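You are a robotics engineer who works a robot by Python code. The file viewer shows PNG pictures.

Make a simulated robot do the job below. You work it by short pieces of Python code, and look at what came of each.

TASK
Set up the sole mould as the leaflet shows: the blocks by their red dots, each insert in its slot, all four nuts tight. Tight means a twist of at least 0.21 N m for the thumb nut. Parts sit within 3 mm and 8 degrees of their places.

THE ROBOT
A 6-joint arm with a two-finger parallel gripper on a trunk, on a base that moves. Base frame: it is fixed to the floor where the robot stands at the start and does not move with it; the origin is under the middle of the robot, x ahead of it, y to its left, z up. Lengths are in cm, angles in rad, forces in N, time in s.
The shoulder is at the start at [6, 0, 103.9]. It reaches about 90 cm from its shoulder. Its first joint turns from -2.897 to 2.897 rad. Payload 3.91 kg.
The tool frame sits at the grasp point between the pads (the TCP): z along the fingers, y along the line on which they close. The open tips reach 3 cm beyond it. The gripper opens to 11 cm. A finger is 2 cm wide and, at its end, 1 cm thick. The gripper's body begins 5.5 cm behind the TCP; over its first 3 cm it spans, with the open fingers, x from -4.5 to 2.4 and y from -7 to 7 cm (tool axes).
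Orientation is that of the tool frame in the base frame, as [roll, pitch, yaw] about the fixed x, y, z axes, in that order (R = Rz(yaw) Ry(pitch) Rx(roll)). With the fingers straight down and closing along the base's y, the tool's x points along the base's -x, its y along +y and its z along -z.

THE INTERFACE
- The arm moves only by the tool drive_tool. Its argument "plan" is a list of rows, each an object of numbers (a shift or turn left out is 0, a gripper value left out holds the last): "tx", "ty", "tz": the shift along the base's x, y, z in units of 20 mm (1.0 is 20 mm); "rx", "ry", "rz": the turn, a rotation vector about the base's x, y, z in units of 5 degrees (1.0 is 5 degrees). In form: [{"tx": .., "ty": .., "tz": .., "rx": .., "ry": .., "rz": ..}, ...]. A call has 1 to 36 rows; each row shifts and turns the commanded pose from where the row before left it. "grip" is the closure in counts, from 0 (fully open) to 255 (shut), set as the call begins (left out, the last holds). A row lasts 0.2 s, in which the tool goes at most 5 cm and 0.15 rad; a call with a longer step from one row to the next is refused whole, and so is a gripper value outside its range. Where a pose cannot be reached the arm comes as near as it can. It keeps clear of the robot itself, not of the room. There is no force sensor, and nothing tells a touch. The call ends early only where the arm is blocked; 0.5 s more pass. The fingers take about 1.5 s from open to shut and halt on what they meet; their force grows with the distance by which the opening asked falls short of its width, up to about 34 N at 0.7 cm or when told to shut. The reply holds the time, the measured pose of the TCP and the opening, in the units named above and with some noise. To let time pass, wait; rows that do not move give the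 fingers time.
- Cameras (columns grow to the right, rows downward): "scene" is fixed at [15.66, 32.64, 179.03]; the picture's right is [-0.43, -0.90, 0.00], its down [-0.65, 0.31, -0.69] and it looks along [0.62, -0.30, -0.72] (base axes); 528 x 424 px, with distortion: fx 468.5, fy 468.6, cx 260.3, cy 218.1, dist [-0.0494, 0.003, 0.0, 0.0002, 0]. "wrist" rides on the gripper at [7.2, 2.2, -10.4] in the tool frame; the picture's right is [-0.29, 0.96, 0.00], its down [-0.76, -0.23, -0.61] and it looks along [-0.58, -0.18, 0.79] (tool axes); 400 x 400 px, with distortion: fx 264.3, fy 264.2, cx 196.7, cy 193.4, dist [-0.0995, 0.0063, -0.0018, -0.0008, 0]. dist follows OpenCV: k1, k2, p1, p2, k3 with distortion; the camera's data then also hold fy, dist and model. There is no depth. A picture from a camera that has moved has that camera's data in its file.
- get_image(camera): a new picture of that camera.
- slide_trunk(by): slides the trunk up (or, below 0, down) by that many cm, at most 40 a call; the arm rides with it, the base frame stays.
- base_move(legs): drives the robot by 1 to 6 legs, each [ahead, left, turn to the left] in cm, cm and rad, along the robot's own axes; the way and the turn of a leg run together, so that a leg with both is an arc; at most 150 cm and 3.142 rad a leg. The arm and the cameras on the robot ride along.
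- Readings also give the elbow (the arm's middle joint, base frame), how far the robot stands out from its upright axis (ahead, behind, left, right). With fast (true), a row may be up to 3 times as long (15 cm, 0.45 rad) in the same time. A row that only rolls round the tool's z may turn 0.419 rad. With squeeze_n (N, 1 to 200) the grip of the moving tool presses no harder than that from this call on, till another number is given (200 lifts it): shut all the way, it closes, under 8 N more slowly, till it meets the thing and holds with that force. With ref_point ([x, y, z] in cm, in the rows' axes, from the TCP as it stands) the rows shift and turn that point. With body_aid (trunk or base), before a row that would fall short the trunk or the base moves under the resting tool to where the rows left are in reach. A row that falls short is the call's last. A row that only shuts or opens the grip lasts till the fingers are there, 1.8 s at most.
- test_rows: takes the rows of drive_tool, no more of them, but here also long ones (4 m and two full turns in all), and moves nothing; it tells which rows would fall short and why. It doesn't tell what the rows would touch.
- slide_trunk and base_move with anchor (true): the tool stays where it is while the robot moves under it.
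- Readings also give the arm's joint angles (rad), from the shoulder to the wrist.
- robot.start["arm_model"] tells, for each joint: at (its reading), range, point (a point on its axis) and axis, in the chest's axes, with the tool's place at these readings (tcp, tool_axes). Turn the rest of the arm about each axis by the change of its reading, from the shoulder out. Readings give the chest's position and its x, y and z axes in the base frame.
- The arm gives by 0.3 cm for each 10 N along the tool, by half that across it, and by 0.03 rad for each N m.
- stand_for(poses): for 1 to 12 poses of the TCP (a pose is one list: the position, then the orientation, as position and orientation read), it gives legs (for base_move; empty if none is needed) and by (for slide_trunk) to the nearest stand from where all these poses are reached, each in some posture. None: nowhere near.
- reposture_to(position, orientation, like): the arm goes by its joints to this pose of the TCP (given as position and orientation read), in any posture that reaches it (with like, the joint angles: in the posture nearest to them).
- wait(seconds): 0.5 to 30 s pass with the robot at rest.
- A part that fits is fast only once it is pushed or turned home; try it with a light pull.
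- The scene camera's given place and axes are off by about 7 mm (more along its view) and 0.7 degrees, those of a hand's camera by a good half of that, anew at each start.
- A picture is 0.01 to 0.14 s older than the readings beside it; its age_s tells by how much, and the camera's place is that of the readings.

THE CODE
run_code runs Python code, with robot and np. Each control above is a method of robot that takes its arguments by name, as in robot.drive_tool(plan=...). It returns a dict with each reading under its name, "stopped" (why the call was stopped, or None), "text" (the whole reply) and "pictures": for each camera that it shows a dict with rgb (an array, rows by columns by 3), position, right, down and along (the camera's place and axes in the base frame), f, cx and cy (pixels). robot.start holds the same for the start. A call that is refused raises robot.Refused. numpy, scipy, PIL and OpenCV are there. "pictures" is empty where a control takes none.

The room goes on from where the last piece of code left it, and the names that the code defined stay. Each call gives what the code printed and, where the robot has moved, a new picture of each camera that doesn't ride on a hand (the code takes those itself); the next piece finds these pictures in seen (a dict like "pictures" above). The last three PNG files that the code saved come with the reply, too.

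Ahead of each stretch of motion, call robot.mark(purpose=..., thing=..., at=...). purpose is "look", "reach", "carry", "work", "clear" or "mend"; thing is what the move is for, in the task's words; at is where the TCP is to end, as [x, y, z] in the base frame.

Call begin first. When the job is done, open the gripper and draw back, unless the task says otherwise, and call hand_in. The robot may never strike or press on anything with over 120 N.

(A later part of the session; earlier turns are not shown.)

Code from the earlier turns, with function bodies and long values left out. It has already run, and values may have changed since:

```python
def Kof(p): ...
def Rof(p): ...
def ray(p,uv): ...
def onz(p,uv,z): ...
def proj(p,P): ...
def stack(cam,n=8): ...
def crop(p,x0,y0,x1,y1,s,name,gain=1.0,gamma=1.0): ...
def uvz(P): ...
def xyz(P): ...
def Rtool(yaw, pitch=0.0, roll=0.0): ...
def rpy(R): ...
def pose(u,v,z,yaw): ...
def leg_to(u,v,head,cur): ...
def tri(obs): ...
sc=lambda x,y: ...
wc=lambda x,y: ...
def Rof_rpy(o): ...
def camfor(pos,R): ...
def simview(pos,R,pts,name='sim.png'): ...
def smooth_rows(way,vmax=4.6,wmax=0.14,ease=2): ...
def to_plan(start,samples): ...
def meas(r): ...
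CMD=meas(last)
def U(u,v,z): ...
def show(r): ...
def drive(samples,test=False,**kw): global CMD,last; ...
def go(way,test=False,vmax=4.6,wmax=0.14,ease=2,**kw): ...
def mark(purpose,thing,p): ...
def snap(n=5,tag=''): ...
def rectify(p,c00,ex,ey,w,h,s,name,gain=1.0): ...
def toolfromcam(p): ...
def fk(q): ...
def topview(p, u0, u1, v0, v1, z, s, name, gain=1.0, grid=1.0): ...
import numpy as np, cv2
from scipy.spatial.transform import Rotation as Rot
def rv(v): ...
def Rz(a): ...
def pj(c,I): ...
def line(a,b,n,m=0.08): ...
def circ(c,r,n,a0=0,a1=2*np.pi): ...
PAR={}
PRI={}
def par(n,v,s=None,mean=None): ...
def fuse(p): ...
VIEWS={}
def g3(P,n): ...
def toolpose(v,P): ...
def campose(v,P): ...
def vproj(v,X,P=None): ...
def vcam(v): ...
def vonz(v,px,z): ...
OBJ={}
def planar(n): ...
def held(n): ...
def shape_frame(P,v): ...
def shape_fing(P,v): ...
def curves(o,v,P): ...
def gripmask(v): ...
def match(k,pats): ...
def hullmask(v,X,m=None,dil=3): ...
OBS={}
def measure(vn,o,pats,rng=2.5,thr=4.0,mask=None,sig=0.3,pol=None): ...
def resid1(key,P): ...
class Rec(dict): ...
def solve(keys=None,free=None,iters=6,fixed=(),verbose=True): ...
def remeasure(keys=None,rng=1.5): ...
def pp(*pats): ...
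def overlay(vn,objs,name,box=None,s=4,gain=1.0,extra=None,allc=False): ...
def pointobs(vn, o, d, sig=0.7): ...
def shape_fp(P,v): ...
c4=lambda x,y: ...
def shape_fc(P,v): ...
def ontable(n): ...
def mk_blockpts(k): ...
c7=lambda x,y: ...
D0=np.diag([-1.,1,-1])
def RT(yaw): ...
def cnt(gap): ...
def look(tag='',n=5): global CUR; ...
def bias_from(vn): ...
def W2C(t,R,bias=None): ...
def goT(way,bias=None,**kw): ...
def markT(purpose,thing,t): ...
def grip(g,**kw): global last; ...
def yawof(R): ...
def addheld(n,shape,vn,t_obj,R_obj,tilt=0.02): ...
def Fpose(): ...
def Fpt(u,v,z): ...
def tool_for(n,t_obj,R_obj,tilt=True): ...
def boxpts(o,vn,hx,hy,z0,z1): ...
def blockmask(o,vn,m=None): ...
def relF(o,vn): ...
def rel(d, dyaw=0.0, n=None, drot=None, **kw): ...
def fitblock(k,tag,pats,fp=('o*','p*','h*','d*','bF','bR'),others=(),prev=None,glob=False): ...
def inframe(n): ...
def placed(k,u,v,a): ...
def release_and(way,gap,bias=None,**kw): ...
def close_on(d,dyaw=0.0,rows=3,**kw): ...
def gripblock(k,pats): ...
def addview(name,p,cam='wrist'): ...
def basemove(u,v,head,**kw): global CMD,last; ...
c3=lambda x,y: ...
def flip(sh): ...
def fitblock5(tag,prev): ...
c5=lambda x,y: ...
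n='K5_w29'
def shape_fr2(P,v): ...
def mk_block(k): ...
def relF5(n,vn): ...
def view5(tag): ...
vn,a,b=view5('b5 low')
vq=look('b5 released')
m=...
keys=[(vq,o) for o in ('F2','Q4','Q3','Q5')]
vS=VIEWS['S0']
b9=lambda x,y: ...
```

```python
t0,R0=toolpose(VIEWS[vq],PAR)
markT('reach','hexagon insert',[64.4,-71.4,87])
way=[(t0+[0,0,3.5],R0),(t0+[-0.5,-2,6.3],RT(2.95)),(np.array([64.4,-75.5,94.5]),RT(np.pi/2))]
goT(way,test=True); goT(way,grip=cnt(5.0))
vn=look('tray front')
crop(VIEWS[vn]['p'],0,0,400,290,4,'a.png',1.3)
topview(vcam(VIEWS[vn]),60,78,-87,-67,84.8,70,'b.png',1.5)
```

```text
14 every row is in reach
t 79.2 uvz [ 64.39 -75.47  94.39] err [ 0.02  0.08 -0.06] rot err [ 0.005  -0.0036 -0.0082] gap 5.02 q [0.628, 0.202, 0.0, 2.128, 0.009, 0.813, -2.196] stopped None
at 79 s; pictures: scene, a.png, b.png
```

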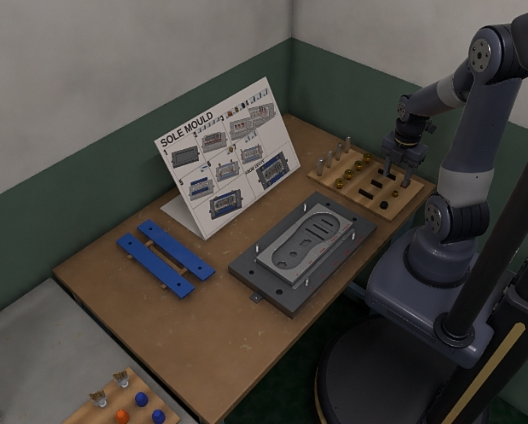

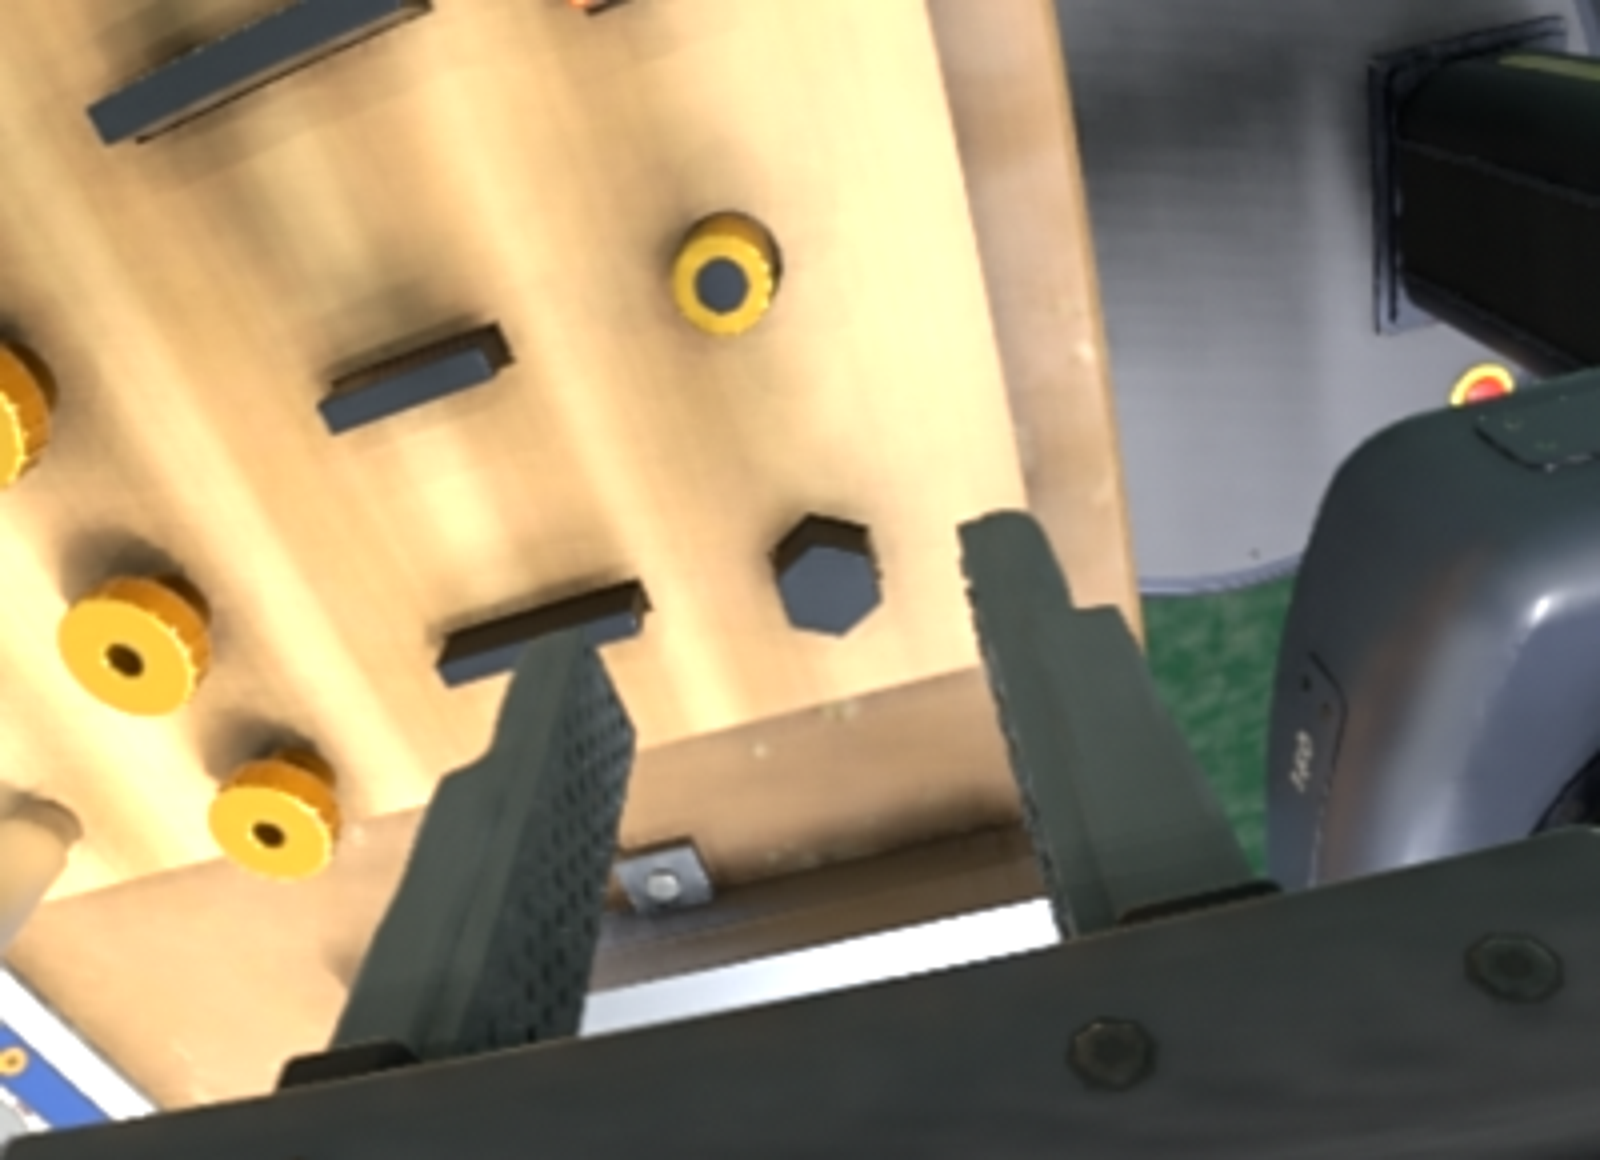

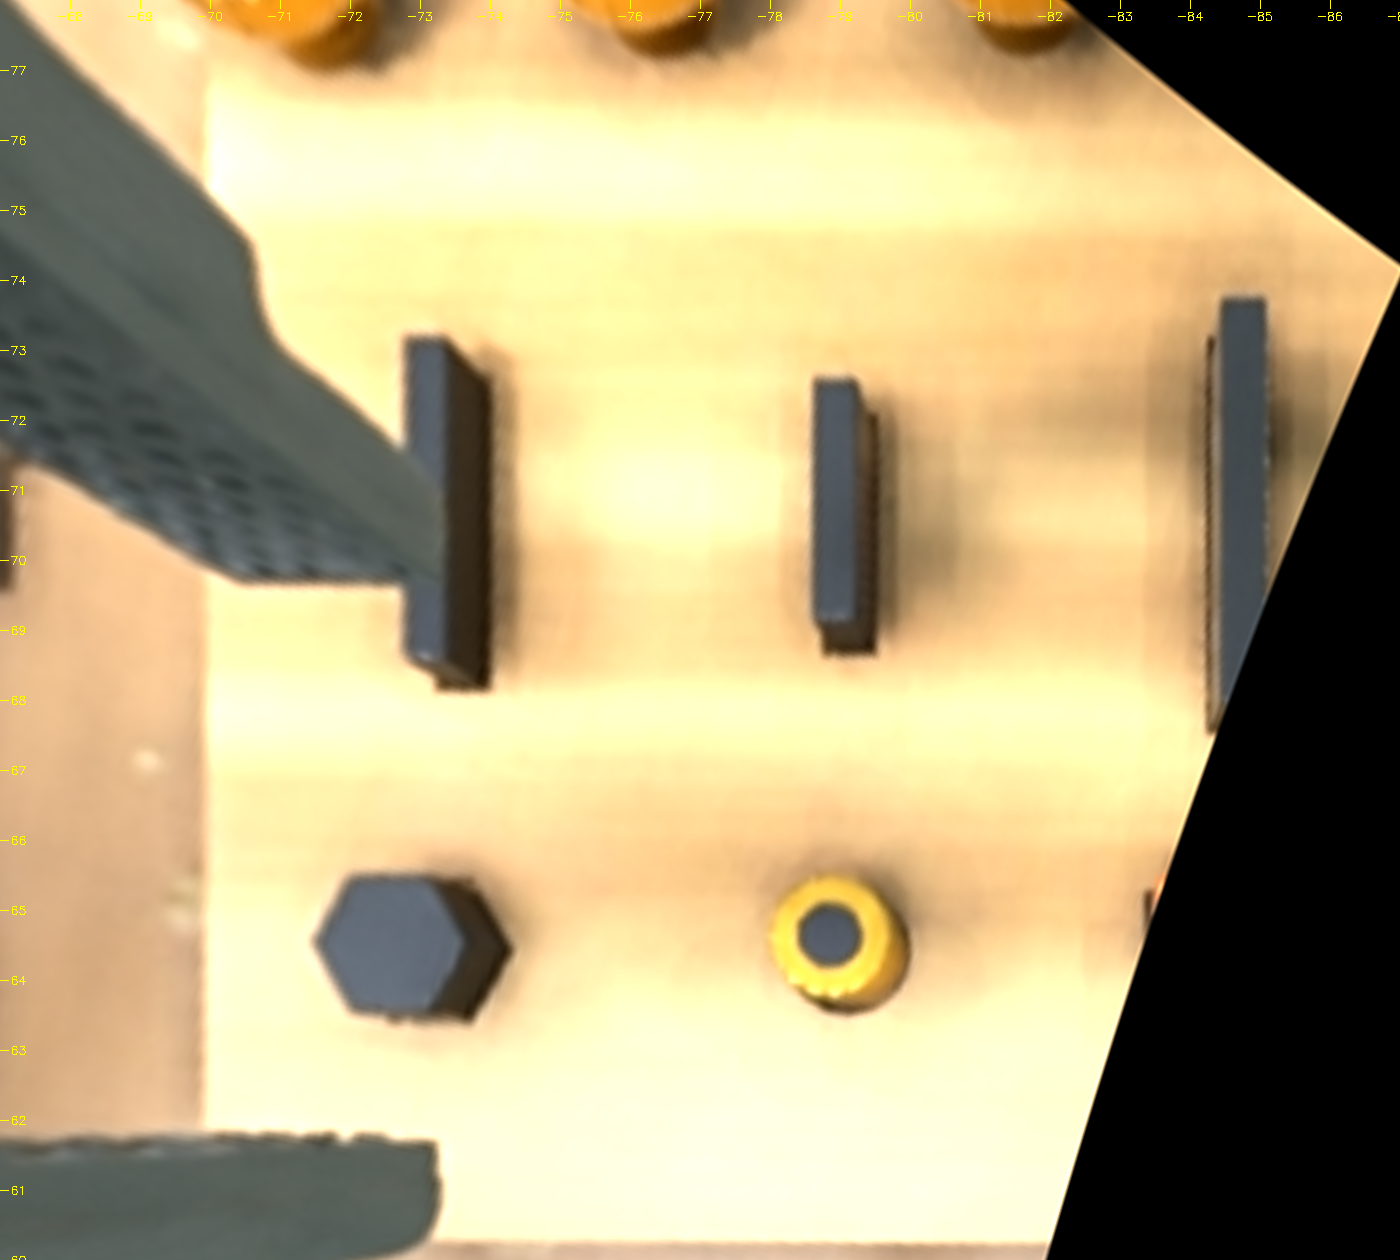

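```python
vT=vn
def polytop(V,n,m=0.2):
    return {'e%d'%j:line(V[j],V[(j+1)%len(V)],n[j] if isinstance(n,(list,tuple)) else n,m) for j in range(len(V))}
def sh_hex(P,v): r=P['hexr']; return polytop([r*np.array([np.sin(a),np.cos(a),0]) for a in np.arange(6)*np.pi/3],5)
def sh_ring(P,v): return {'eo':circ((0,0,0),P['ringr'],24),'ei':circ((0,0,0),P['ringi'],14)}
def mk_rib(k):
    def sh(P,v):
        a,b=P['rib%da'%k],P['ribb']; return {'e0':line((-a,b,0),(a,b,0),14,.06),'e1':line((a,b,0),(a,-b,0),3,.35),'e2':line((a,-b,0),(-a,-b,0),14,.06),'e3':line((-a,-b,0),(-a,b,0),3,.35)}
    return sh
def sh_red(P,v):
    a,b,c=P['reda'],P['redb'],P['redc']; return polytop([np.array([x,y,0.]) for x,y in ((-a,b),(a,b),(a,-b+c),(a-c,-b),(-a,-b))],[6,8,3,4,8])
def sh_nut(P,v): return {'eo':circ((0,0,0),P['nutr'],28),'ei':circ((0,0,0),P['nuti'],12)}
def mk_pin(big): return lambda P,v:{'et':circ((0,0,0),P['pinT' if big else 'pint'],16)}
for k_,x in dict(hexr=1.2,ringr=.88,ringi=.47,rib1a=2.98,rib2a=2.38,rib3a=1.78,ribb=.33,reda=.9,redb=1.5,redc=.7,nutr=1.5,nuti=.4,pinT=.55,pint=.45).items(): par(k_,x,0.3)
def part(n,shape,u,v,z,a=0.0,zname=None,sa=0.05):
    par(n+'_u',u); par(n+'_v',v); par(n+'_a',a,sa)
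    zn=zname or n+'_z'
    if zn not in PAR: par(zn,z)
    OBJ[n]=(shape,lambda P,vv:(np.array([P[n+'_u'],P[n+'_v'],P[zn]]),Rz(P[n+'_a'])))
def triv(obs):
    X,e=tri([(vcam(VIEWS[a]),np.array(px)) for a,px in obs]); return uvz(X)[0].round(2),e
print('hex',triv([(vT,c4(827,591)),('S0',b9(935,850)),('w0',wc(349,548))]))
print('ring',triv([(vT,c4(722,285)),('S0',b9(1040,738))]))
print('rib3',triv([(vT,c4(407,390)),('S0',b9(874,651))]))
print('rib2 end',triv([(vT,c4(443,675)),('w27',c3(1095,243)) ]), 'rib3 end',triv([(vT,c4(326,420)),('w27',c3(1104,40))]))
print('nut0',triv([(vT,c4(268,834)),('w27',c3(955,374)),('S0',b9(541,642)),('w2',c4(122,926))]))
print('nut1',triv([(vT,c4(124,660)),('w27',c3(931,217)),('S0',b9(626,561)),('w2',c4(23,955))]))
print('nut2',triv([('w27',c3(899,9)),('S0',b9(712,484))]))
print('pin0',triv([('w27',c3(730,485)),('S0',b9(371,440))]),'pin1',triv([('w27',c3(684,331)),('S0',b9(455,374))]),'pin2',triv([('w27',c3(624,134)),('S0',b9(540,309))]))
print('tray corner',triv([('w27',c3(648,478)),('S0',b9(243,585))]),triv([('w0',wc(371,460)),('S0',b9(995,993))]))
```

```text
hex (array([ 64.63, -72.21,  84.03]), [0.31, 0.1, 0.3])
ring (array([ 64.69, -78.78,  84.37]), [0.04, 0.01])
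rib3 (array([ 71.03, -78.84,  84.36]), [0.5, 0.13])
rib2 end (array([ 73.68, -72.82,  83.79]), [2.0, 1.89]) rib3 end (array([ 73.16, -78.82,  83.66]), [1.52, 1.4])
nut0 (array([ 79.13, -70.72,  85.42]), [0.52, 0.52, 0.09, 0.55])
nut1 (array([ 79.32, -75.98,  85.48]), [0.45, 0.88, 0.08, 0.43])
nut2 (array([ 79.44, -81.53,  85.37]), [0.12, 0.03])
pin0 (array([ 87.11, -71.44,  89.25]), [0.14, 0.04]) pin1 (array([ 87.13, -76.35,  89.16]), [0.02, 0.0]) pin2 (array([ 87.1 , -81.37,  89.12]), [0.3, 0.06])
tray corner (array([ 90.06, -68.88,  82.89]), [0.94, 0.35]) (array([ 60.11, -68.7 ,  83.13]), [0.73, 0.44])
at 79 s; pictures: none, as the robot has not moved
```

```python
part('hex',sh_hex,64.63,-72.25,84.1); part('ring',sh_ring,64.69,-78.78,84.1,sa=1e-4)
part('rib1',mk_rib(1),71.0,-84.8,84.1,zname='rib_z'); part('rib2',mk_rib(2),71.0,-72.75,84.1,zname='rib_z'); part('rib3',mk_rib(3),71.0,-78.8,84.1,zname='rib_z')
part('red',sh_red,64.65,-84.8,84.1)
for i,(u,v) in enumerate([(79.15,-70.72),(79.3,-75.98),(79.44,-81.53),(79.4,-86.7)]): part('nut%d'%i,sh_nut,u,v,85.42,zname='nut_z',sa=1e-4)
for i,(u,v) in enumerate([(87.11,-71.44),(87.13,-76.35),(87.1,-81.37),(87.1,-86.4)]): part('pin%d'%i,mk_pin(i==0),u,v,89.18,zname='pin_z',sa=1e-4)
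K=[]
def ms(vn,o,pats,rng=2.0,**kw): measure(vn,o,pats,rng=rng,**kw); K.append((vn,o))
ms(vT,'hex',['e*']); ms(vT,'ring',['e*']); ms(vT,'rib1',['e*']); ms(vT,'rib2',['e*']); ms(vT,'rib3',['e*']); ms(vT,'nut0',['e*']); ms(vT,'nut1',['e*'])
ms('w27','rib2',['e*']); ms('w27','rib3',['e*'])
for i in range(3): ms('w27','nut%d'%i,['e*']); ms('w27','pin%d'%i,['e*'])
ms('w2','nut0',['e*']); ms('w2','nut1',['e*']); ms('w24','nut0',['e*'])
ms(vT,'F2',['oR'])
fr=['hex*','ring*','rib*','nut*','pin*',vT+'_*','w27_*']
solve(K,free=fr,verbose=False); remeasure(K,1.2); solve(K,free=fr,verbose=False); remeasure(K,1.0); solve(K,free=fr); pp(*fr)
overlay(vT,['hex','ring','rib1','rib2','rib3','nut0','nut1','F2'],'a.png',(0,0,270,240),6); overlay('w27',['rib2','rib3','nut0','nut1','nut2','pin0','pin1','pin2'],'b.png',(180,0,400,180),6)
```

```text
w34/hex n27 med0.14  w34/ring n38 med0.18  w34/rib1 n24 med0.39  w34/rib2 n18 med0.09  w34/rib3 n34 med0.07  w34/nut0 n39 med0.30  w34/nut1 n40 med0.31  w27/rib2 n19 med0.07  w27/rib3 n19 med0.05  w27/nut0 n34 med0.11  w27/pin0 n16 med0.10  w27/nut1 n40 med0.19  w27/pin1 n16 med0.11  w27/nut2 n18 med0.19  w27/pin2 n16 med0.15  w2/nut0 n16 med0.42  w2/nut1 n28 med0.16  w24/nut0 n30 med0.31  w34/F2 n21 med0.05
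w27_tx=-0.0133(0.027) w27_rx=-0.0007752(0.0014) w27_ty=-0.01205(0.032) w27_ry=0.001234(0.0013) w27_tz=0.03491(0.037) w27_rz=-0.000857(0.0011) w34_tx=0.03221(0.03) w34_rx=0.0009204(0.0013) w34_ty=-0.009785(0.029) w34_ry=0.00187(0.0012) w34_tz=-0.05073(0.028) w34_rz=4.464e-05(0.0012) hexr=1.2(0.19) ringr=0.8691(0.16) ringi=0.4894(0.092) rib1a=2.987(0.3) rib2a=2.451(0.013) rib3a=1.777(0.01) ribb=0.3171(0.0028) nutr=1.452(0.0037) nuti=0.395(0.0045) pinT=0.5792(0.12) pint=0.4118(0.085) hex_u=64.710(0.41) hex_v=-71.875(1.7) hex_a=0.01117(0.022) hex_z=83.476(3.4) ring_u=64.768(0.48) ring_v=-78.664(0.75) ring_a=3.404e-11(0.0001) ring_z=83.729(3.8) rib1_u=72.271(4.8) rib1_v=-84.783(0.044) rib1_a=-0.00272(0.0035) rib_z=84.309(0.025) rib2_u=71.014(0.019) rib2_v=-72.839(0.017) rib2_a=-0.002798(0.0046) rib3_u=71.068(0.018) rib3_v=-78.818(0.019) rib3_a=-0.003139(0.0046) nut0_u=79.117(0.013) nut0_v=-70.693(0.015) nut0_a=-3.954e-11(0.0001) nut_z=85.399(0.011) nut1_u=79.339(0.013) nut1_v=-75.937(0.018) nut1_a=1.275e-10(0.0001) nut2_u=79.396(0.019) nut2_v=-81.594(0.024) nut2_a=5.132e-11(0.0001) nut3_u=79.400(0) nut3_v=-86.700(0) nut3_a=0(0) pin0_u=87.025(0.066) pin0_v=-73.510(2.2) pin0_a=-6.238e-12(0.0001) pin_z=92.729(3.5) pin1_u=87.023(0.066) pin1_v=-77.662(1.3) pin1_a=-3.458e-12(0.0001) pin2_u=87.010(0.063) pin2_v=-81.805(0.47) pin2_a=3.818e-12(0.0001) pin3_u=87.100(0) pin3_v=-86.400(0) pin3_a=0(0)
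at 79 s; pictures: a.png, b.png
```

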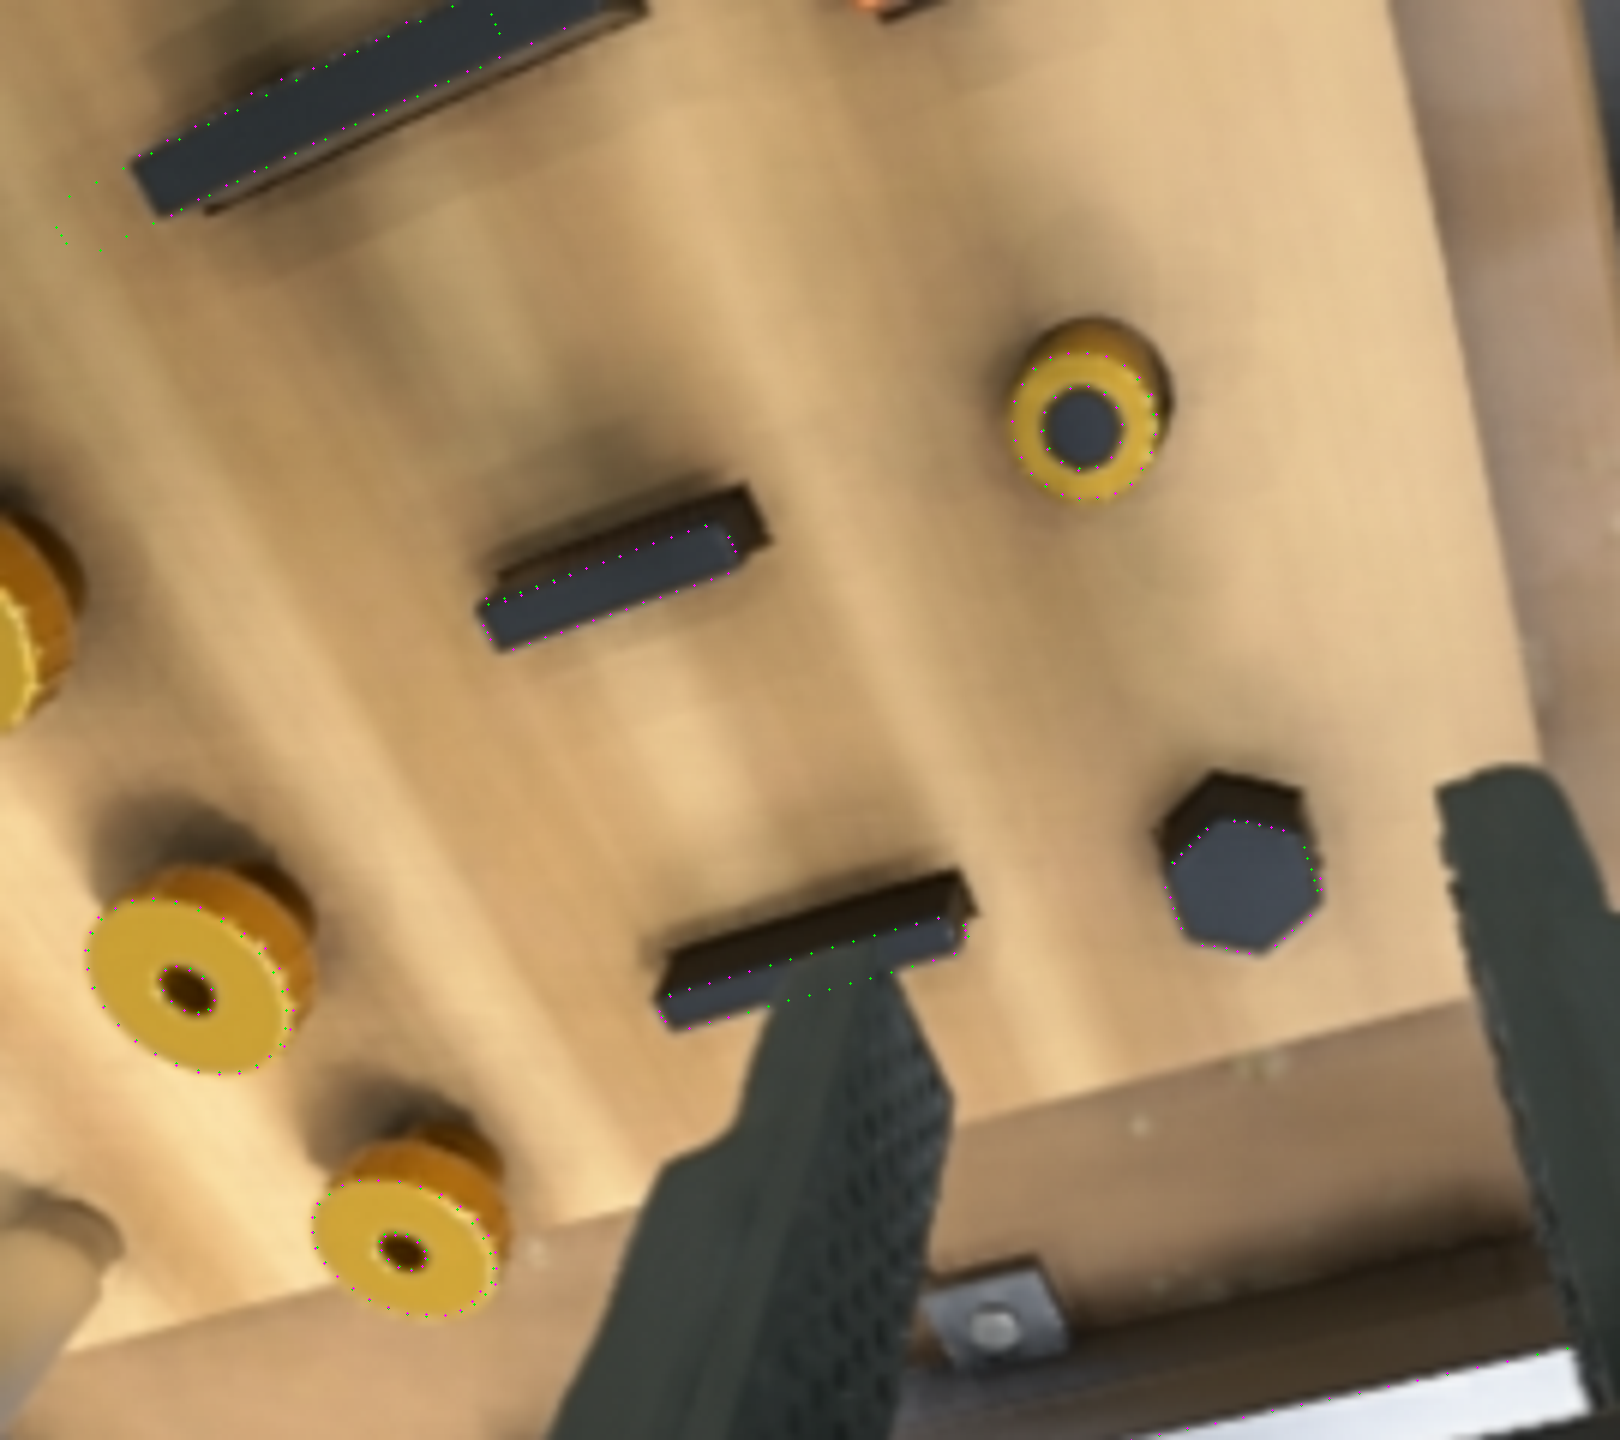

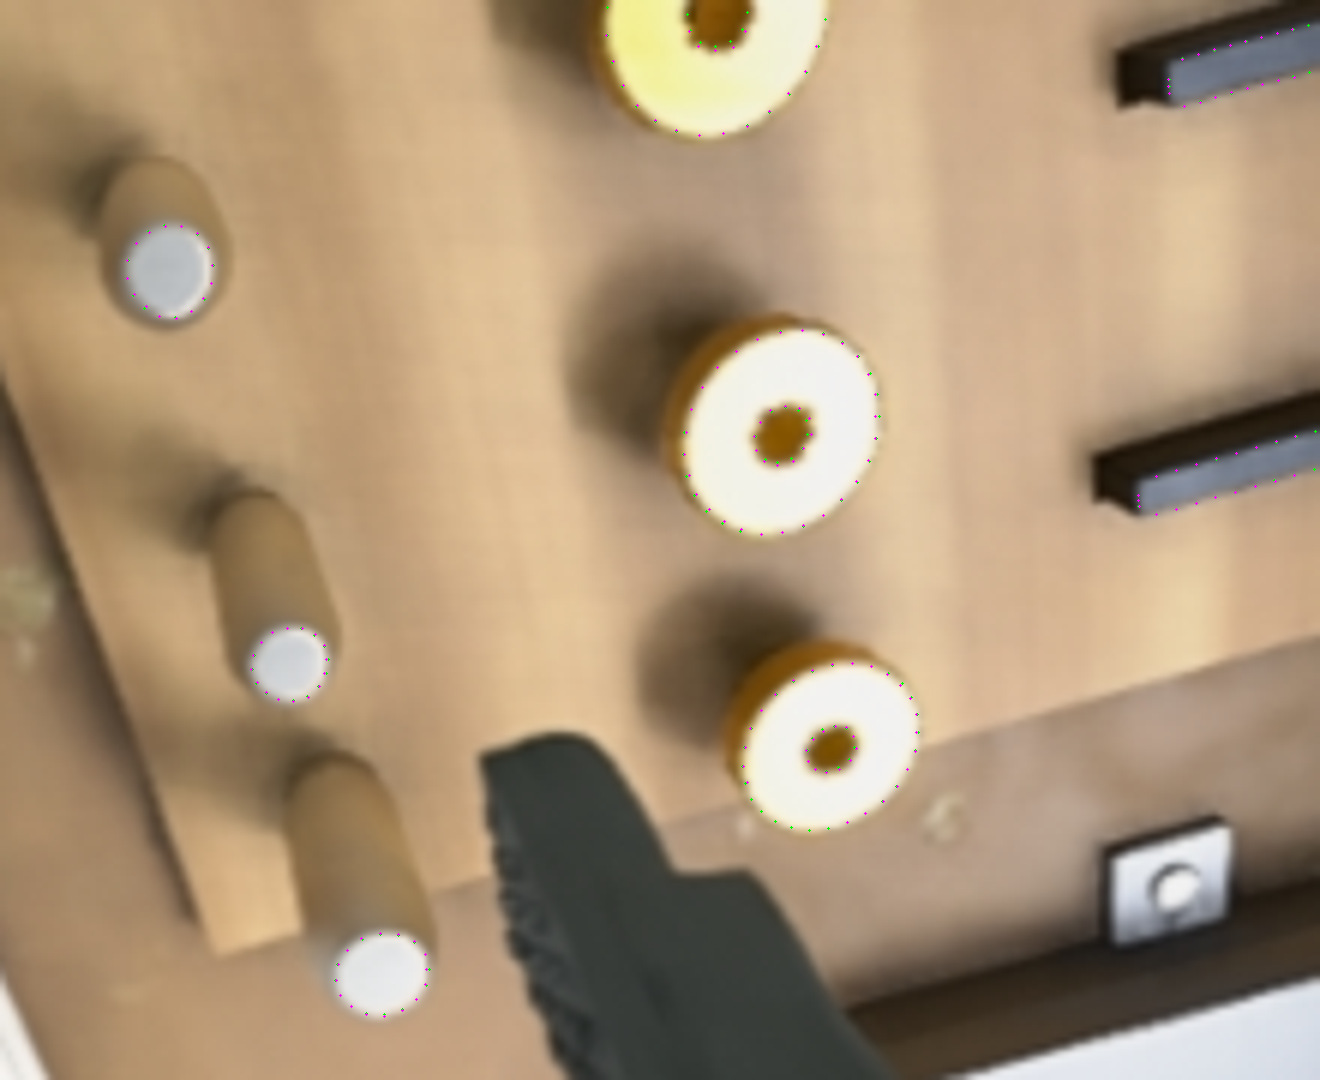

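```python
par('hex_z',84.3,0.1); par('ring_z',84.35,0.1); par('pin_z',89.18,0.08); par('rib1_u',71.05,0.1); par('red_z',84.3,0.1)
par('hex_v',-72.3); par('pin0_v',-71.44); par('pin1_v',-76.35); par('pin2_v',-81.37)
solve(K,free=fr,verbose=False); remeasure(K,1.0); solve(K,free=fr,verbose=False); pp('hex*','ring*','rib*','pin*')
b0=bias_from(vT); print(b0[0],Rot.from_matrix(b0[1]).as_rotvec())
g=np.array([PAR['hex_u'],PAR['hex_v'],86.35]); a=np.pi/2+PAR['hex_a']*0.5
markT('reach','hexagon insert',g)
goT([(g+[0,0,3.5],RT(a)),(g,RT(a))],bias=b0,vmax=3.0,grip=cnt(3.6))
vn=look('hex at grasp')
K2=[(vT,'hex'),(vn,'hex'),(vn,'rib2'),(vT,'rib2'),('w27','rib2'),(vn,'F2')]
measure(vn,'hex',['e*'],rng=4); measure(vn,'rib2',['e*'],rng=3); measure(vn,'F2',['oR'],rng=3)
solve(K2,free=['hex*',vn+'_*'],verbose=False); remeasure(K2,1.2); solve(K2,free=['hex*',vn+'_*']); pp('hex*',vn+'_*')
t,R=toolpose(VIEWS[vn],PAR); print(t,Rot.from_matrix(R@D0@Rz(-a)).as_rotvec())
overlay(vn,['hex','rib2','F2'],'a.png',s=4)
```

```text
hexr=1.152(0.0092) ringr=0.8426(0.0066) ringi=0.4746(0.007) rib1a=2.966(0.097) rib2a=2.451(0.013) rib3a=1.777(0.01) ribb=0.3172(0.0027) pinT=0.7009(0.0083) pint=0.4984(0.0047) hex_u=64.610(0.027) hex_v=-72.305(0.055) hex_a=0.01123(0.022) hex_z=84.300(0.1) ring_u=64.690(0.027) ring_v=-78.785(0.03) ring_a=2.935e-11(0.0001) ring_z=84.350(0.1) rib1_u=71.048(0.095) rib1_v=-84.800(0.028) rib1_a=-0.005446(0.0029) rib_z=84.309(0.025) rib2_u=71.014(0.019) rib2_v=-72.839(0.017) rib2_a=-0.002792(0.0046) rib3_u=71.068(0.018) rib3_v=-78.818(0.019) rib3_a=-0.003206(0.0046) pin0_u=87.088(0.022) pin0_v=-71.291(0.057) pin0_a=9.65e-13(0.0001) pin_z=89.180(0.08) pin1_u=87.085(0.021) pin1_v=-76.317(0.04) pin1_a=-4.581e-13(0.0001) pin2_u=87.070(0.022) pin2_v=-81.332(0.029) pin2_a=2.338e-12(0.0001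) pin3_u=87.100(0) pin3_v=-86.400(0) pin3_a=0(0)
[ 0.12058381 -0.00662222 -0.03724028] [ 0.00586476 -0.00086916 -0.00618725]
t 80.8 uvz [ 64.47 -72.05  86.18] err [-0.02  0.24 -0.21] rot err [-0.0002  0.0027 -0.009 ] gap 3.54 q [0.506, 0.435, 0.0, 2.25, -0.014, 0.454, -2.065] stopped None
w34/hex n27 med0.15  w35/hex n30 med0.25  w35/rib2 n30 med0.15  w34/rib2 n18 med0.10  w27/rib2 n19 med0.07
hexr=1.156(0.0081) hex_u=64.607(0.013) hex_v=-72.298(0.043) hex_a=0.004716(0.013) hex_z=84.284(0.079) w35_tx=0.06534(0.014) w35_rx=0.0005665(0.0016) w35_ty=0.0142(0.014) w35_ry=0.0004885(0.0014) w35_tz=0.00491(0.023) w35_rz=-4.636e-05(0.0012)
[ 64.52376676 -72.18532053  86.25312213] [-0.00598184  0.00291825 -0.00247155]
at 81 s; pictures: scene, a.png
```

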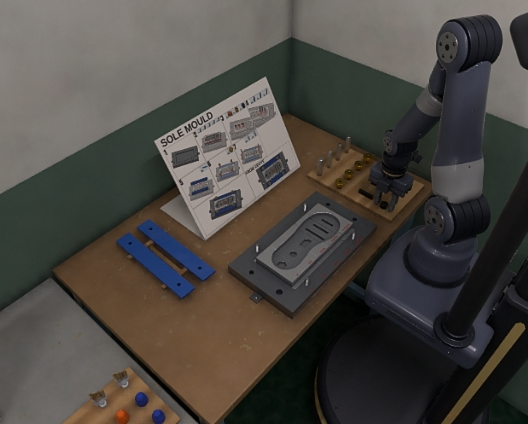

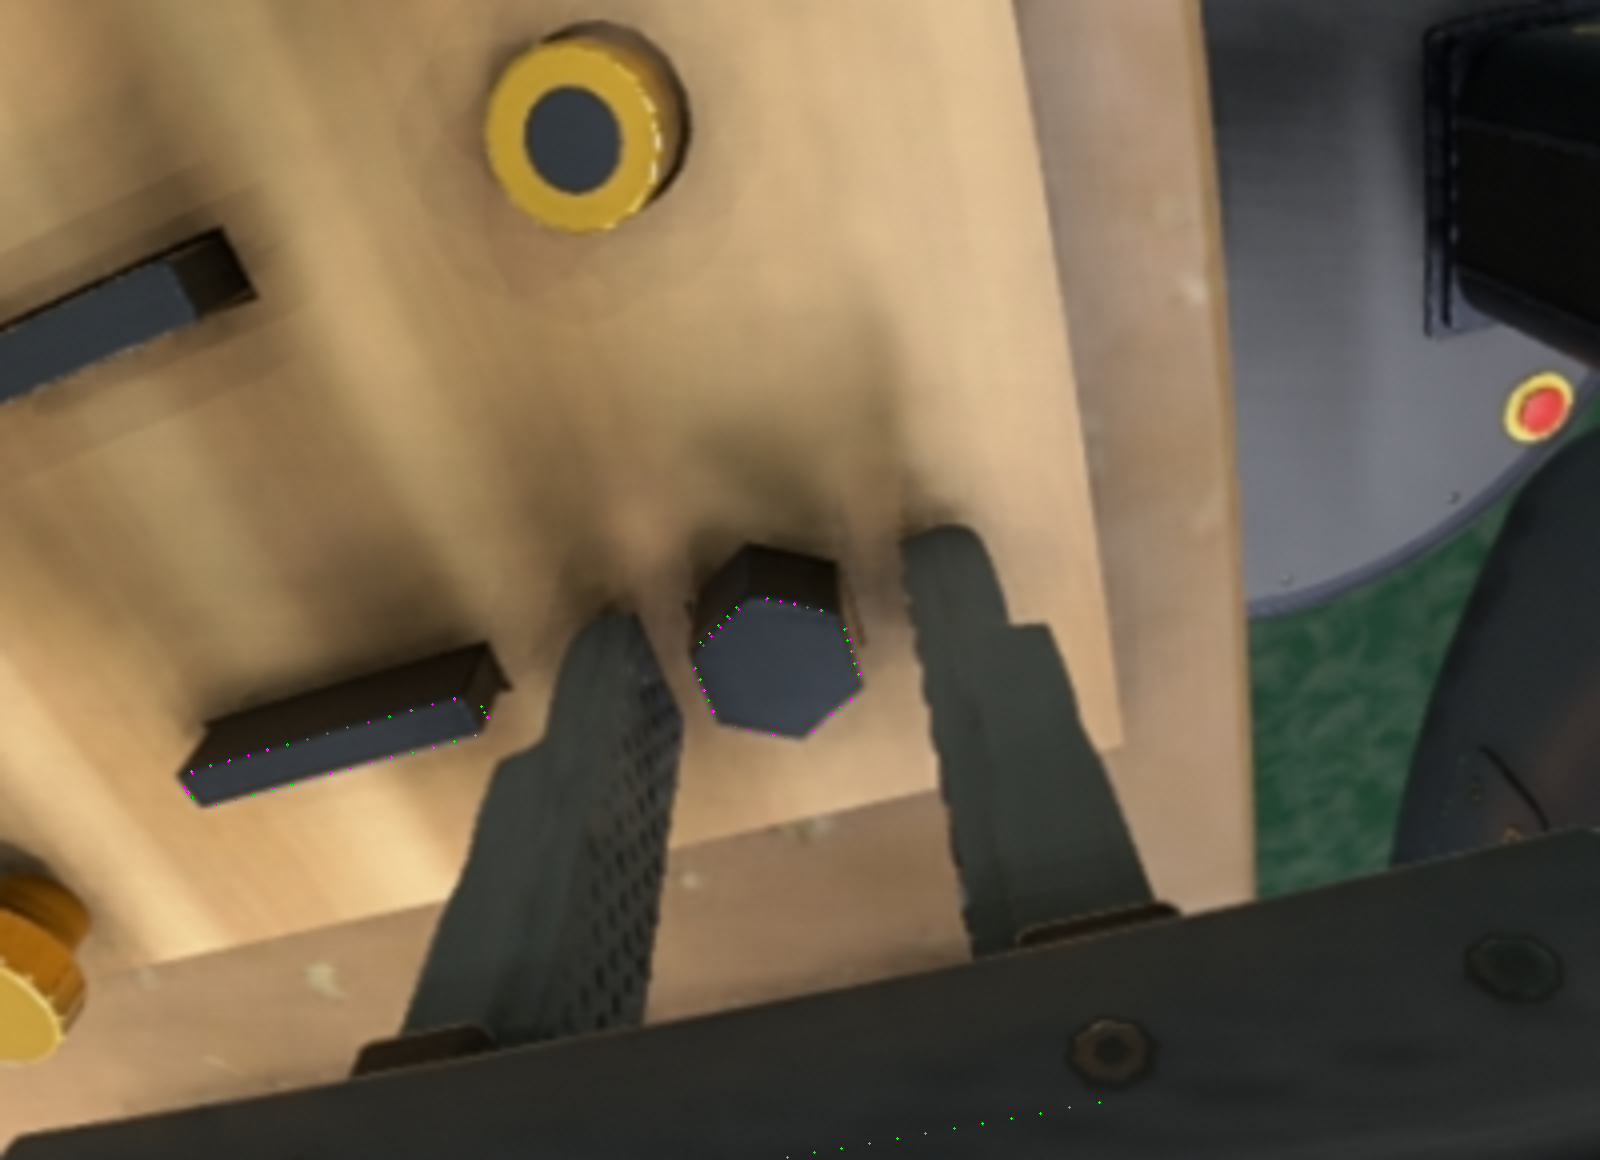

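```python
def mk_slotbot(k):
    base=mk_block(k)
    def sh(P,v): return {kk:(X-[0,0,P['Sd%d'%k]],T) for kk,(X,T) in base(P,v).items() if kk[0]=='s'}
    return sh
for k,vv,pats in ((1,'w4',['s0','s1']),(3,'w15',['s1','s2']),(4,'w22',['sS11','sS21'])):
    par('Sd%d'%k,0.7); OBJ['SB%d'%k]=(mk_slotbot(k),OBJ['B%d'%k][1])
    measure(vv,'SB%d'%k,pats,rng=3,thr=2); solve([(vv,'SB%d'%k)],free=['Sd*']); OBS.pop((vv,'SB%d'%k))
pp('Sd*')
measure(vn,'ring',['e*'],rng=3); solve([(vT,'ring'),(vn,'ring')],free=['ring*']); pp('ring*')
r=close_on([0.07,-0.1,0.25],dyaw=0.002)
def gripped(o,pats,tag=None,tilt=0.01,rng=3):
    vn=look(tag or o+' gripped'); n='H'+o+vn
    tb,Rb=OBJ[o][1](PAR,None); t,R=toolpose(VIEWS[vn],PAR)
    off=yawof(R)-np.arctan2(Rb[1,0],Rb[0,0]); off=np.round(off/(np.pi/2))*np.pi/2
    base=OBJ[o][0]; Q=Rz(-off)
    shape=lambda P,v:{k:(X@Q.T,T@Q.T) for k,(X,T) in base(P,v).items()}
    addheld(n,shape,vn,tb,Rb@Rz(off),tilt=tilt); HOFF[n]=off
    PRI[n+'_tz']=(PAR[n+'_tz'],0.05); PRI[n+'_ty']=(0,0.05); PAR[n+'_ty']=0
    measure(vn,n,pats,rng=rng); solve([(vn,n)],free=[n+'*'],verbose=False); remeasure([(vn,n)],1.2); solve([(vn,n)],free=[n+'*'])
    print(n,'in hand',g3(PAR,n+'_t').round(3),g3(PAR,n+'_r').round(4),'off',off); return vn,n
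HOFF={}
vn,n=gripped('hex',['e*'])
overlay(vn,[n],'a.png',(120,90,280,220),8,1.8)
```

```text
w4/SB1 n8 med0.33
w15/SB3 n10 med0.07
w22/SB4 n4 med0.07
Sd1=0.8576(0.016) Sd3=0.8678(0.011) Sd4=0.865(0.016)
w34/ring n38 med0.18  w35/ring n38 med0.22
ringr=0.8527(0.0034) ringi=0.4823(0.0032) ring_u=64.707(0.0065) ring_v=-78.773(0.0036) ring_a=1.062e-10(0.0001) ring_z=84.337(0.032)
t 81.4 uvz [ 64.48 -72.2   86.55] err [-0.08  0.2  -0.09] rot err [-0.0011 -0.0013 -0.002 ] gap 1.94 q [0.506, 0.426, 0.0, 2.244, -0.016, 0.469, -2.072] stopped None
w36/Hhexw36 n11 med0.08
Hhexw36 in hand [0.018 0.004 2.317] [-0.0012 -0.0041 -0.0203] off 1.5707963267948966
at 81 s; pictures: scene, a.png
```

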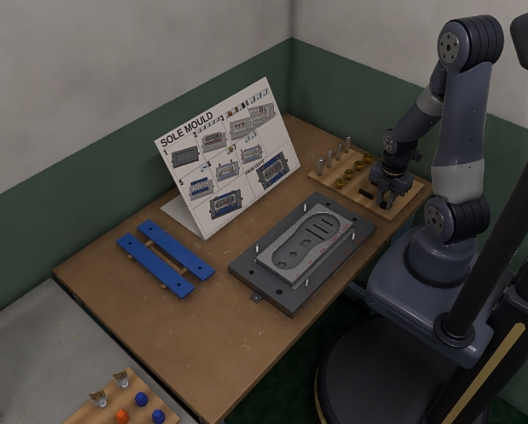

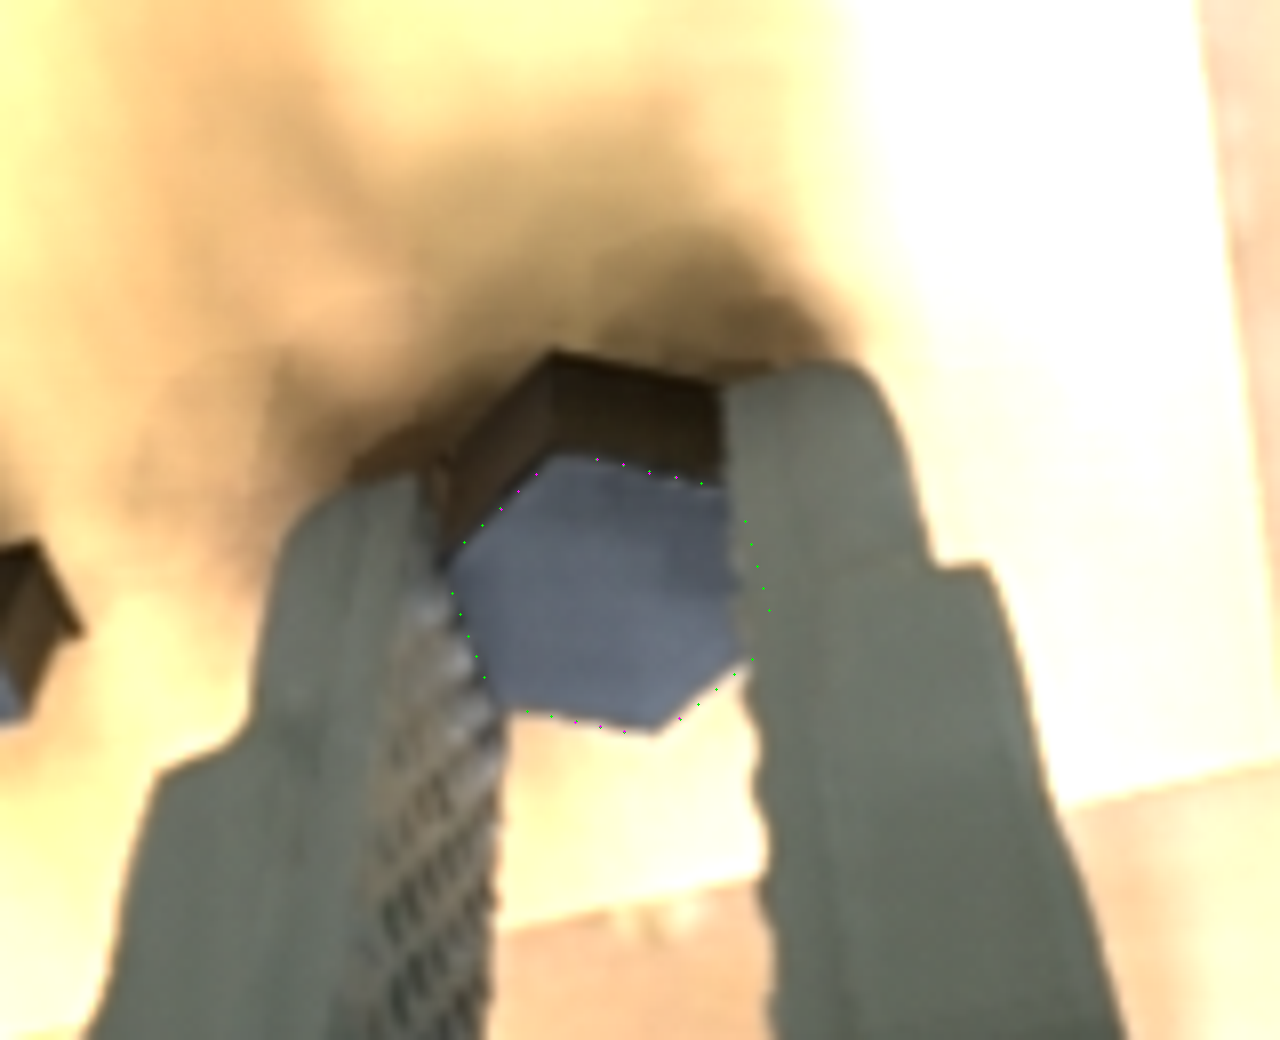

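```python
par(n+'_rz',0,0.003); solve([(vn,n)],free=[n+'*'],verbose=False)
def slotpose(k,du,dv):
    t,R=OBJ['Q%d'%k][1](PAR,None); return t+R@np.array([du,dv,PAR['Bhc']]),R
t0,R0=toolpose(VIEWS[vn],PAR)
ts,Rs=slotpose(1,PAR['Hu'],PAR['Hv'])
BIAS=[np.array([0.03,0.08,-0.02]),rv([0.0,0.001,-0.003])]
th,Rh=tool_for(n,ts+[0,0,2.55],Rs@Rz(np.pi/2),tilt=False)
markT('carry','hexagon insert',th-[0,0,1.4])
goT([(t0+[0,0,3],R0),(t0+[0.5,2,7.3],R0),(th+[0,-3,3.0],Rh),(th+[0,0,2],Rh),(th,Rh)],vmax=4.2)
vn=look('hex hover')
overlay(vn,[n,'Q1','Q2','F2'],'a.png',s=4,gain=1.2)
```

```text
t 85.2 uvz [ 71.64 -34.44  90.81] err [-0.04 -0.04 -0.04] rot err [-0.002  -0.0006  0.0021] gap 1.94 q [-0.719, 0.541, 0.0, 1.791, -0.002, 0.808, -0.852] stopped None
at 85 s; pictures: scene, a.png
```

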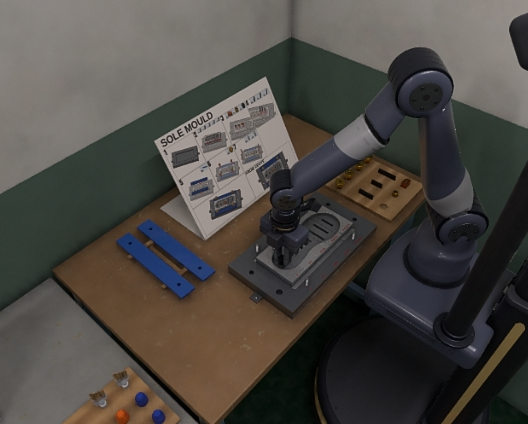

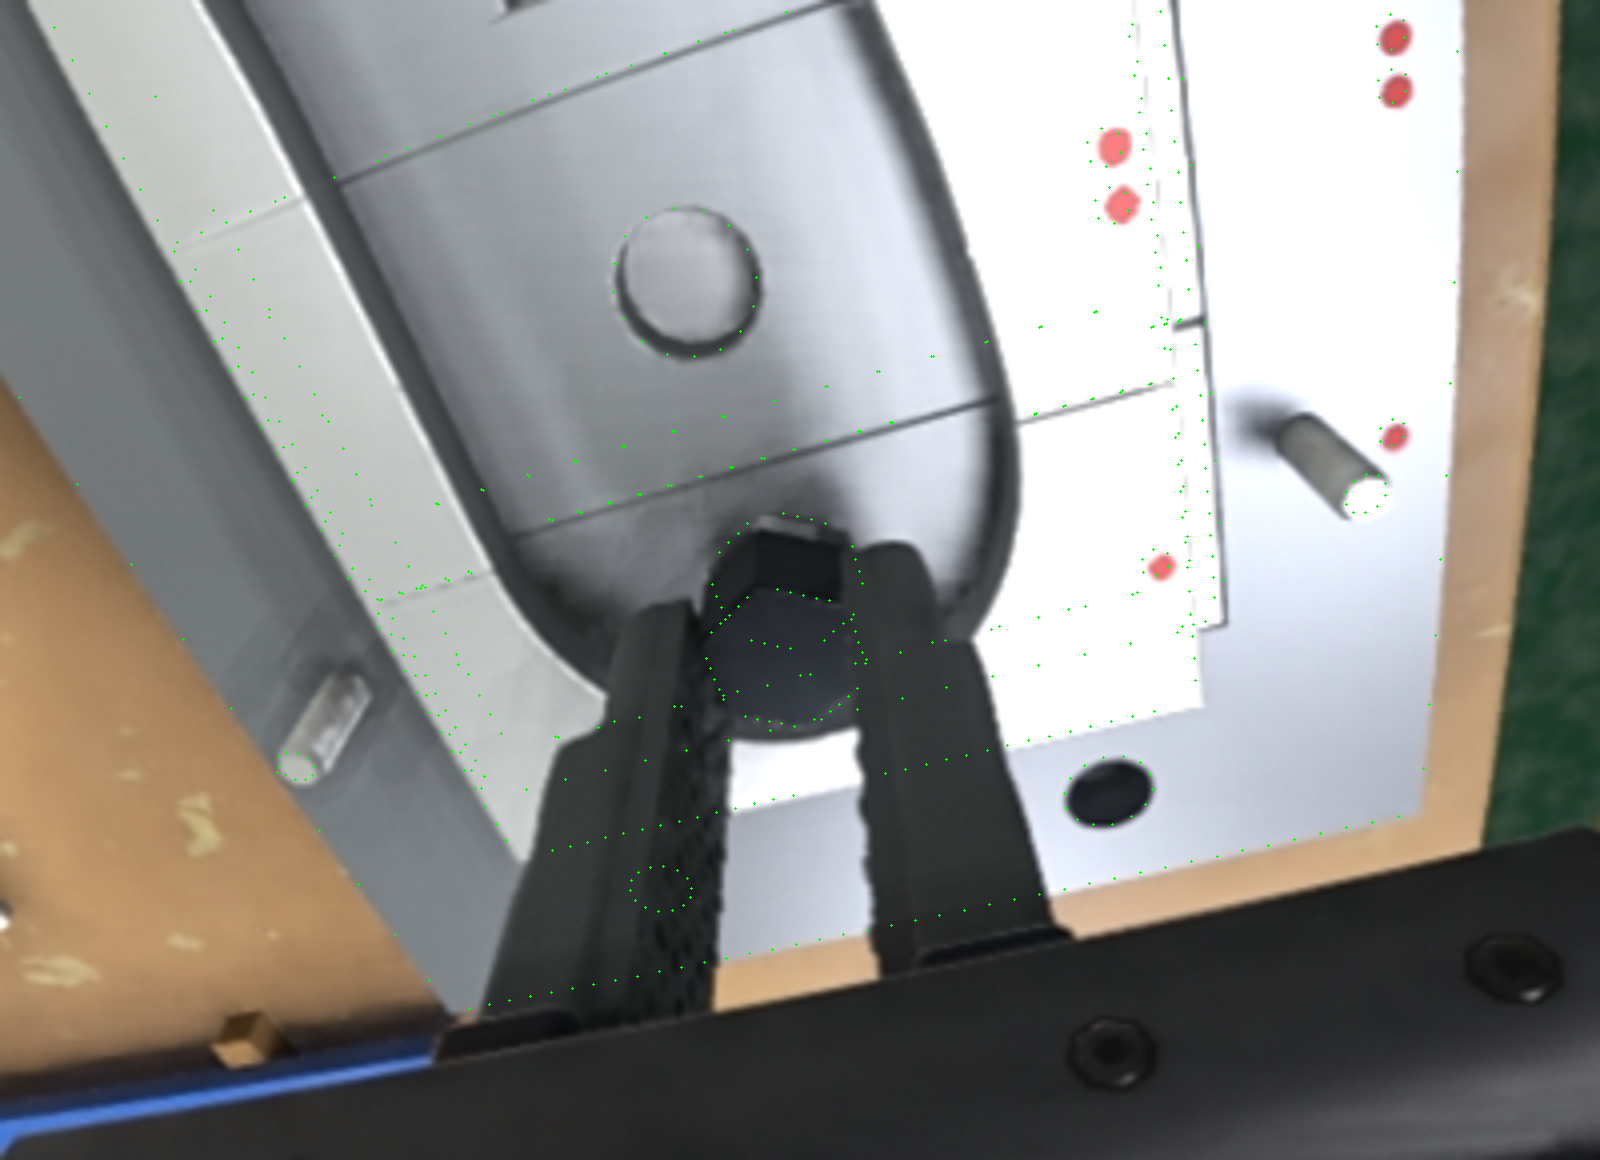

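```python
def partmask(o,vn,hx,hy,h,m=None): return hullmask(VIEWS[vn],boxpts(o,vn,hx,hy,-h,0),m,3)
EXTRA=[]   # (object, hx, hy, h) of placed parts that hide things
FILLED=set()
def locate(vn,hm=None,rng=3,freeQ=False,blocks=(1,2,3,4,5),fp=('o*','h*','d*','s*'),verbose=True,qp=('tN','tF','d*')):
    m=hm
    for o,hx,hy,h in EXTRA: m=partmask(o,vn,hx,hy,h,m)
    mb=m
    for k in range(1,6):
        mb=hullmask(VIEWS[vn],boxpts('Q%d'%k,vn,PAR['Bl'],PAR['BW'],1.6,PAR['Bh']),mb,2)
    keys=[(vn,'F2')]; measure(vn,'F2',list(fp),rng=rng,mask=mb)
    for k in blocks:
        pats=list(qp)+({1:['tL*'],5:['tR*']}.get(k,[]))+([] if k in FILLED else ['s*'])
        if measure(vn,'Q%d'%k,pats,rng=rng,mask=m,thr=6,sig=0.4): keys.append((vn,'Q%d'%k))
        else: OBS.pop((vn,'Q%d'%k))
    fr=[vn+'_*']+(['Q*'] if freeQ else [])
    solve(keys,free=[vn+'_*'],verbose=False); remeasure(keys,1.2); solve(keys,free=fr,verbose=verbose)
    return keys
for k in range(1,6):
    for s,sg in (('u',0.03),('v',0.05),('a',0.003)): par('Q%d_%s'%(k,s),PAR['Q%d_%s'%(k,s)],sg)
hm=partmask(n,vn,1.2,1.2,2.2)
keys=locate(vn,hm,freeQ=True); pp('Q*',vn+'_*')
def relslot(n,vn,ts,Rs):
    t,R=OBJ[n][1](PAR,VIEWS[vn]); R=R@Rz(-HOFF[n]); return t-ts,Rot.from_matrix(R@Rs.T).as_rotvec()
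ts,Rs=slotpose(1,PAR['Hu'],PAR['Hv']); print(relslot(n,vn,ts,Rs))
t,R=OBJ[n][1](PAR,VIEWS[vn])
X=[t+R@np.array([-PAR['hexr'],0,-h]) for h in (0,1.5,1.7,1.9,2.1,2.3)]; print((vproj(VIEWS[vn],X)+.5)*4)
overlay(vn,[n],'a.png',(160,110,240,200),14,2.5,extra=X)
```

```text
w37/F2 n79 med0.13  w37/Q1 n34 med0.17  w37/Q2 n44 med0.25  w37/Q3 n7 med0.05
Q1_u=0.0174(0.0076) Q1_v=10.501(0.013) Q1_a=0.001538(0.0021) Q2_u=0.01319(0.0079) Q2_v=5.336(0.0099) Q2_a=-0.0007177(0.0018) Q3_u=0.04145(0.013) Q3_v=0.184(0.05) Q3_a=0.00459(0.0029) Q4_u=0.02195(0.0074) Q4_v=-5.114(0.011) Q4_a=-0.003102(0.00097) Q5_u=0.03239(0.005) Q5_v=-10.437(0.006) Q5_a=-0.002726(0.00092) w37_tx=0.01529(0.0096) w37_rx=0.00222(0.00074) w37_ty=-0.0624(0.0074) w37_ry=0.0002116(0.00089) w37_tz=-0.07021(0.0051) w37_rz=0.001637(0.00059)
(array([-0.03663781, -0.21025109,  2.51888716]), array([ 0.00549289, -0.00229374,  0.0061616 ]))
[[759.37501046 586.00741085]
 [762.24853802 536.33261677]
 [762.59639369 530.33539801]
 [762.93677034 524.47050036]
 [763.26990034 518.73370226]
 [763.59600683 513.12095536]]
at 85 s; pictures: a.png
```

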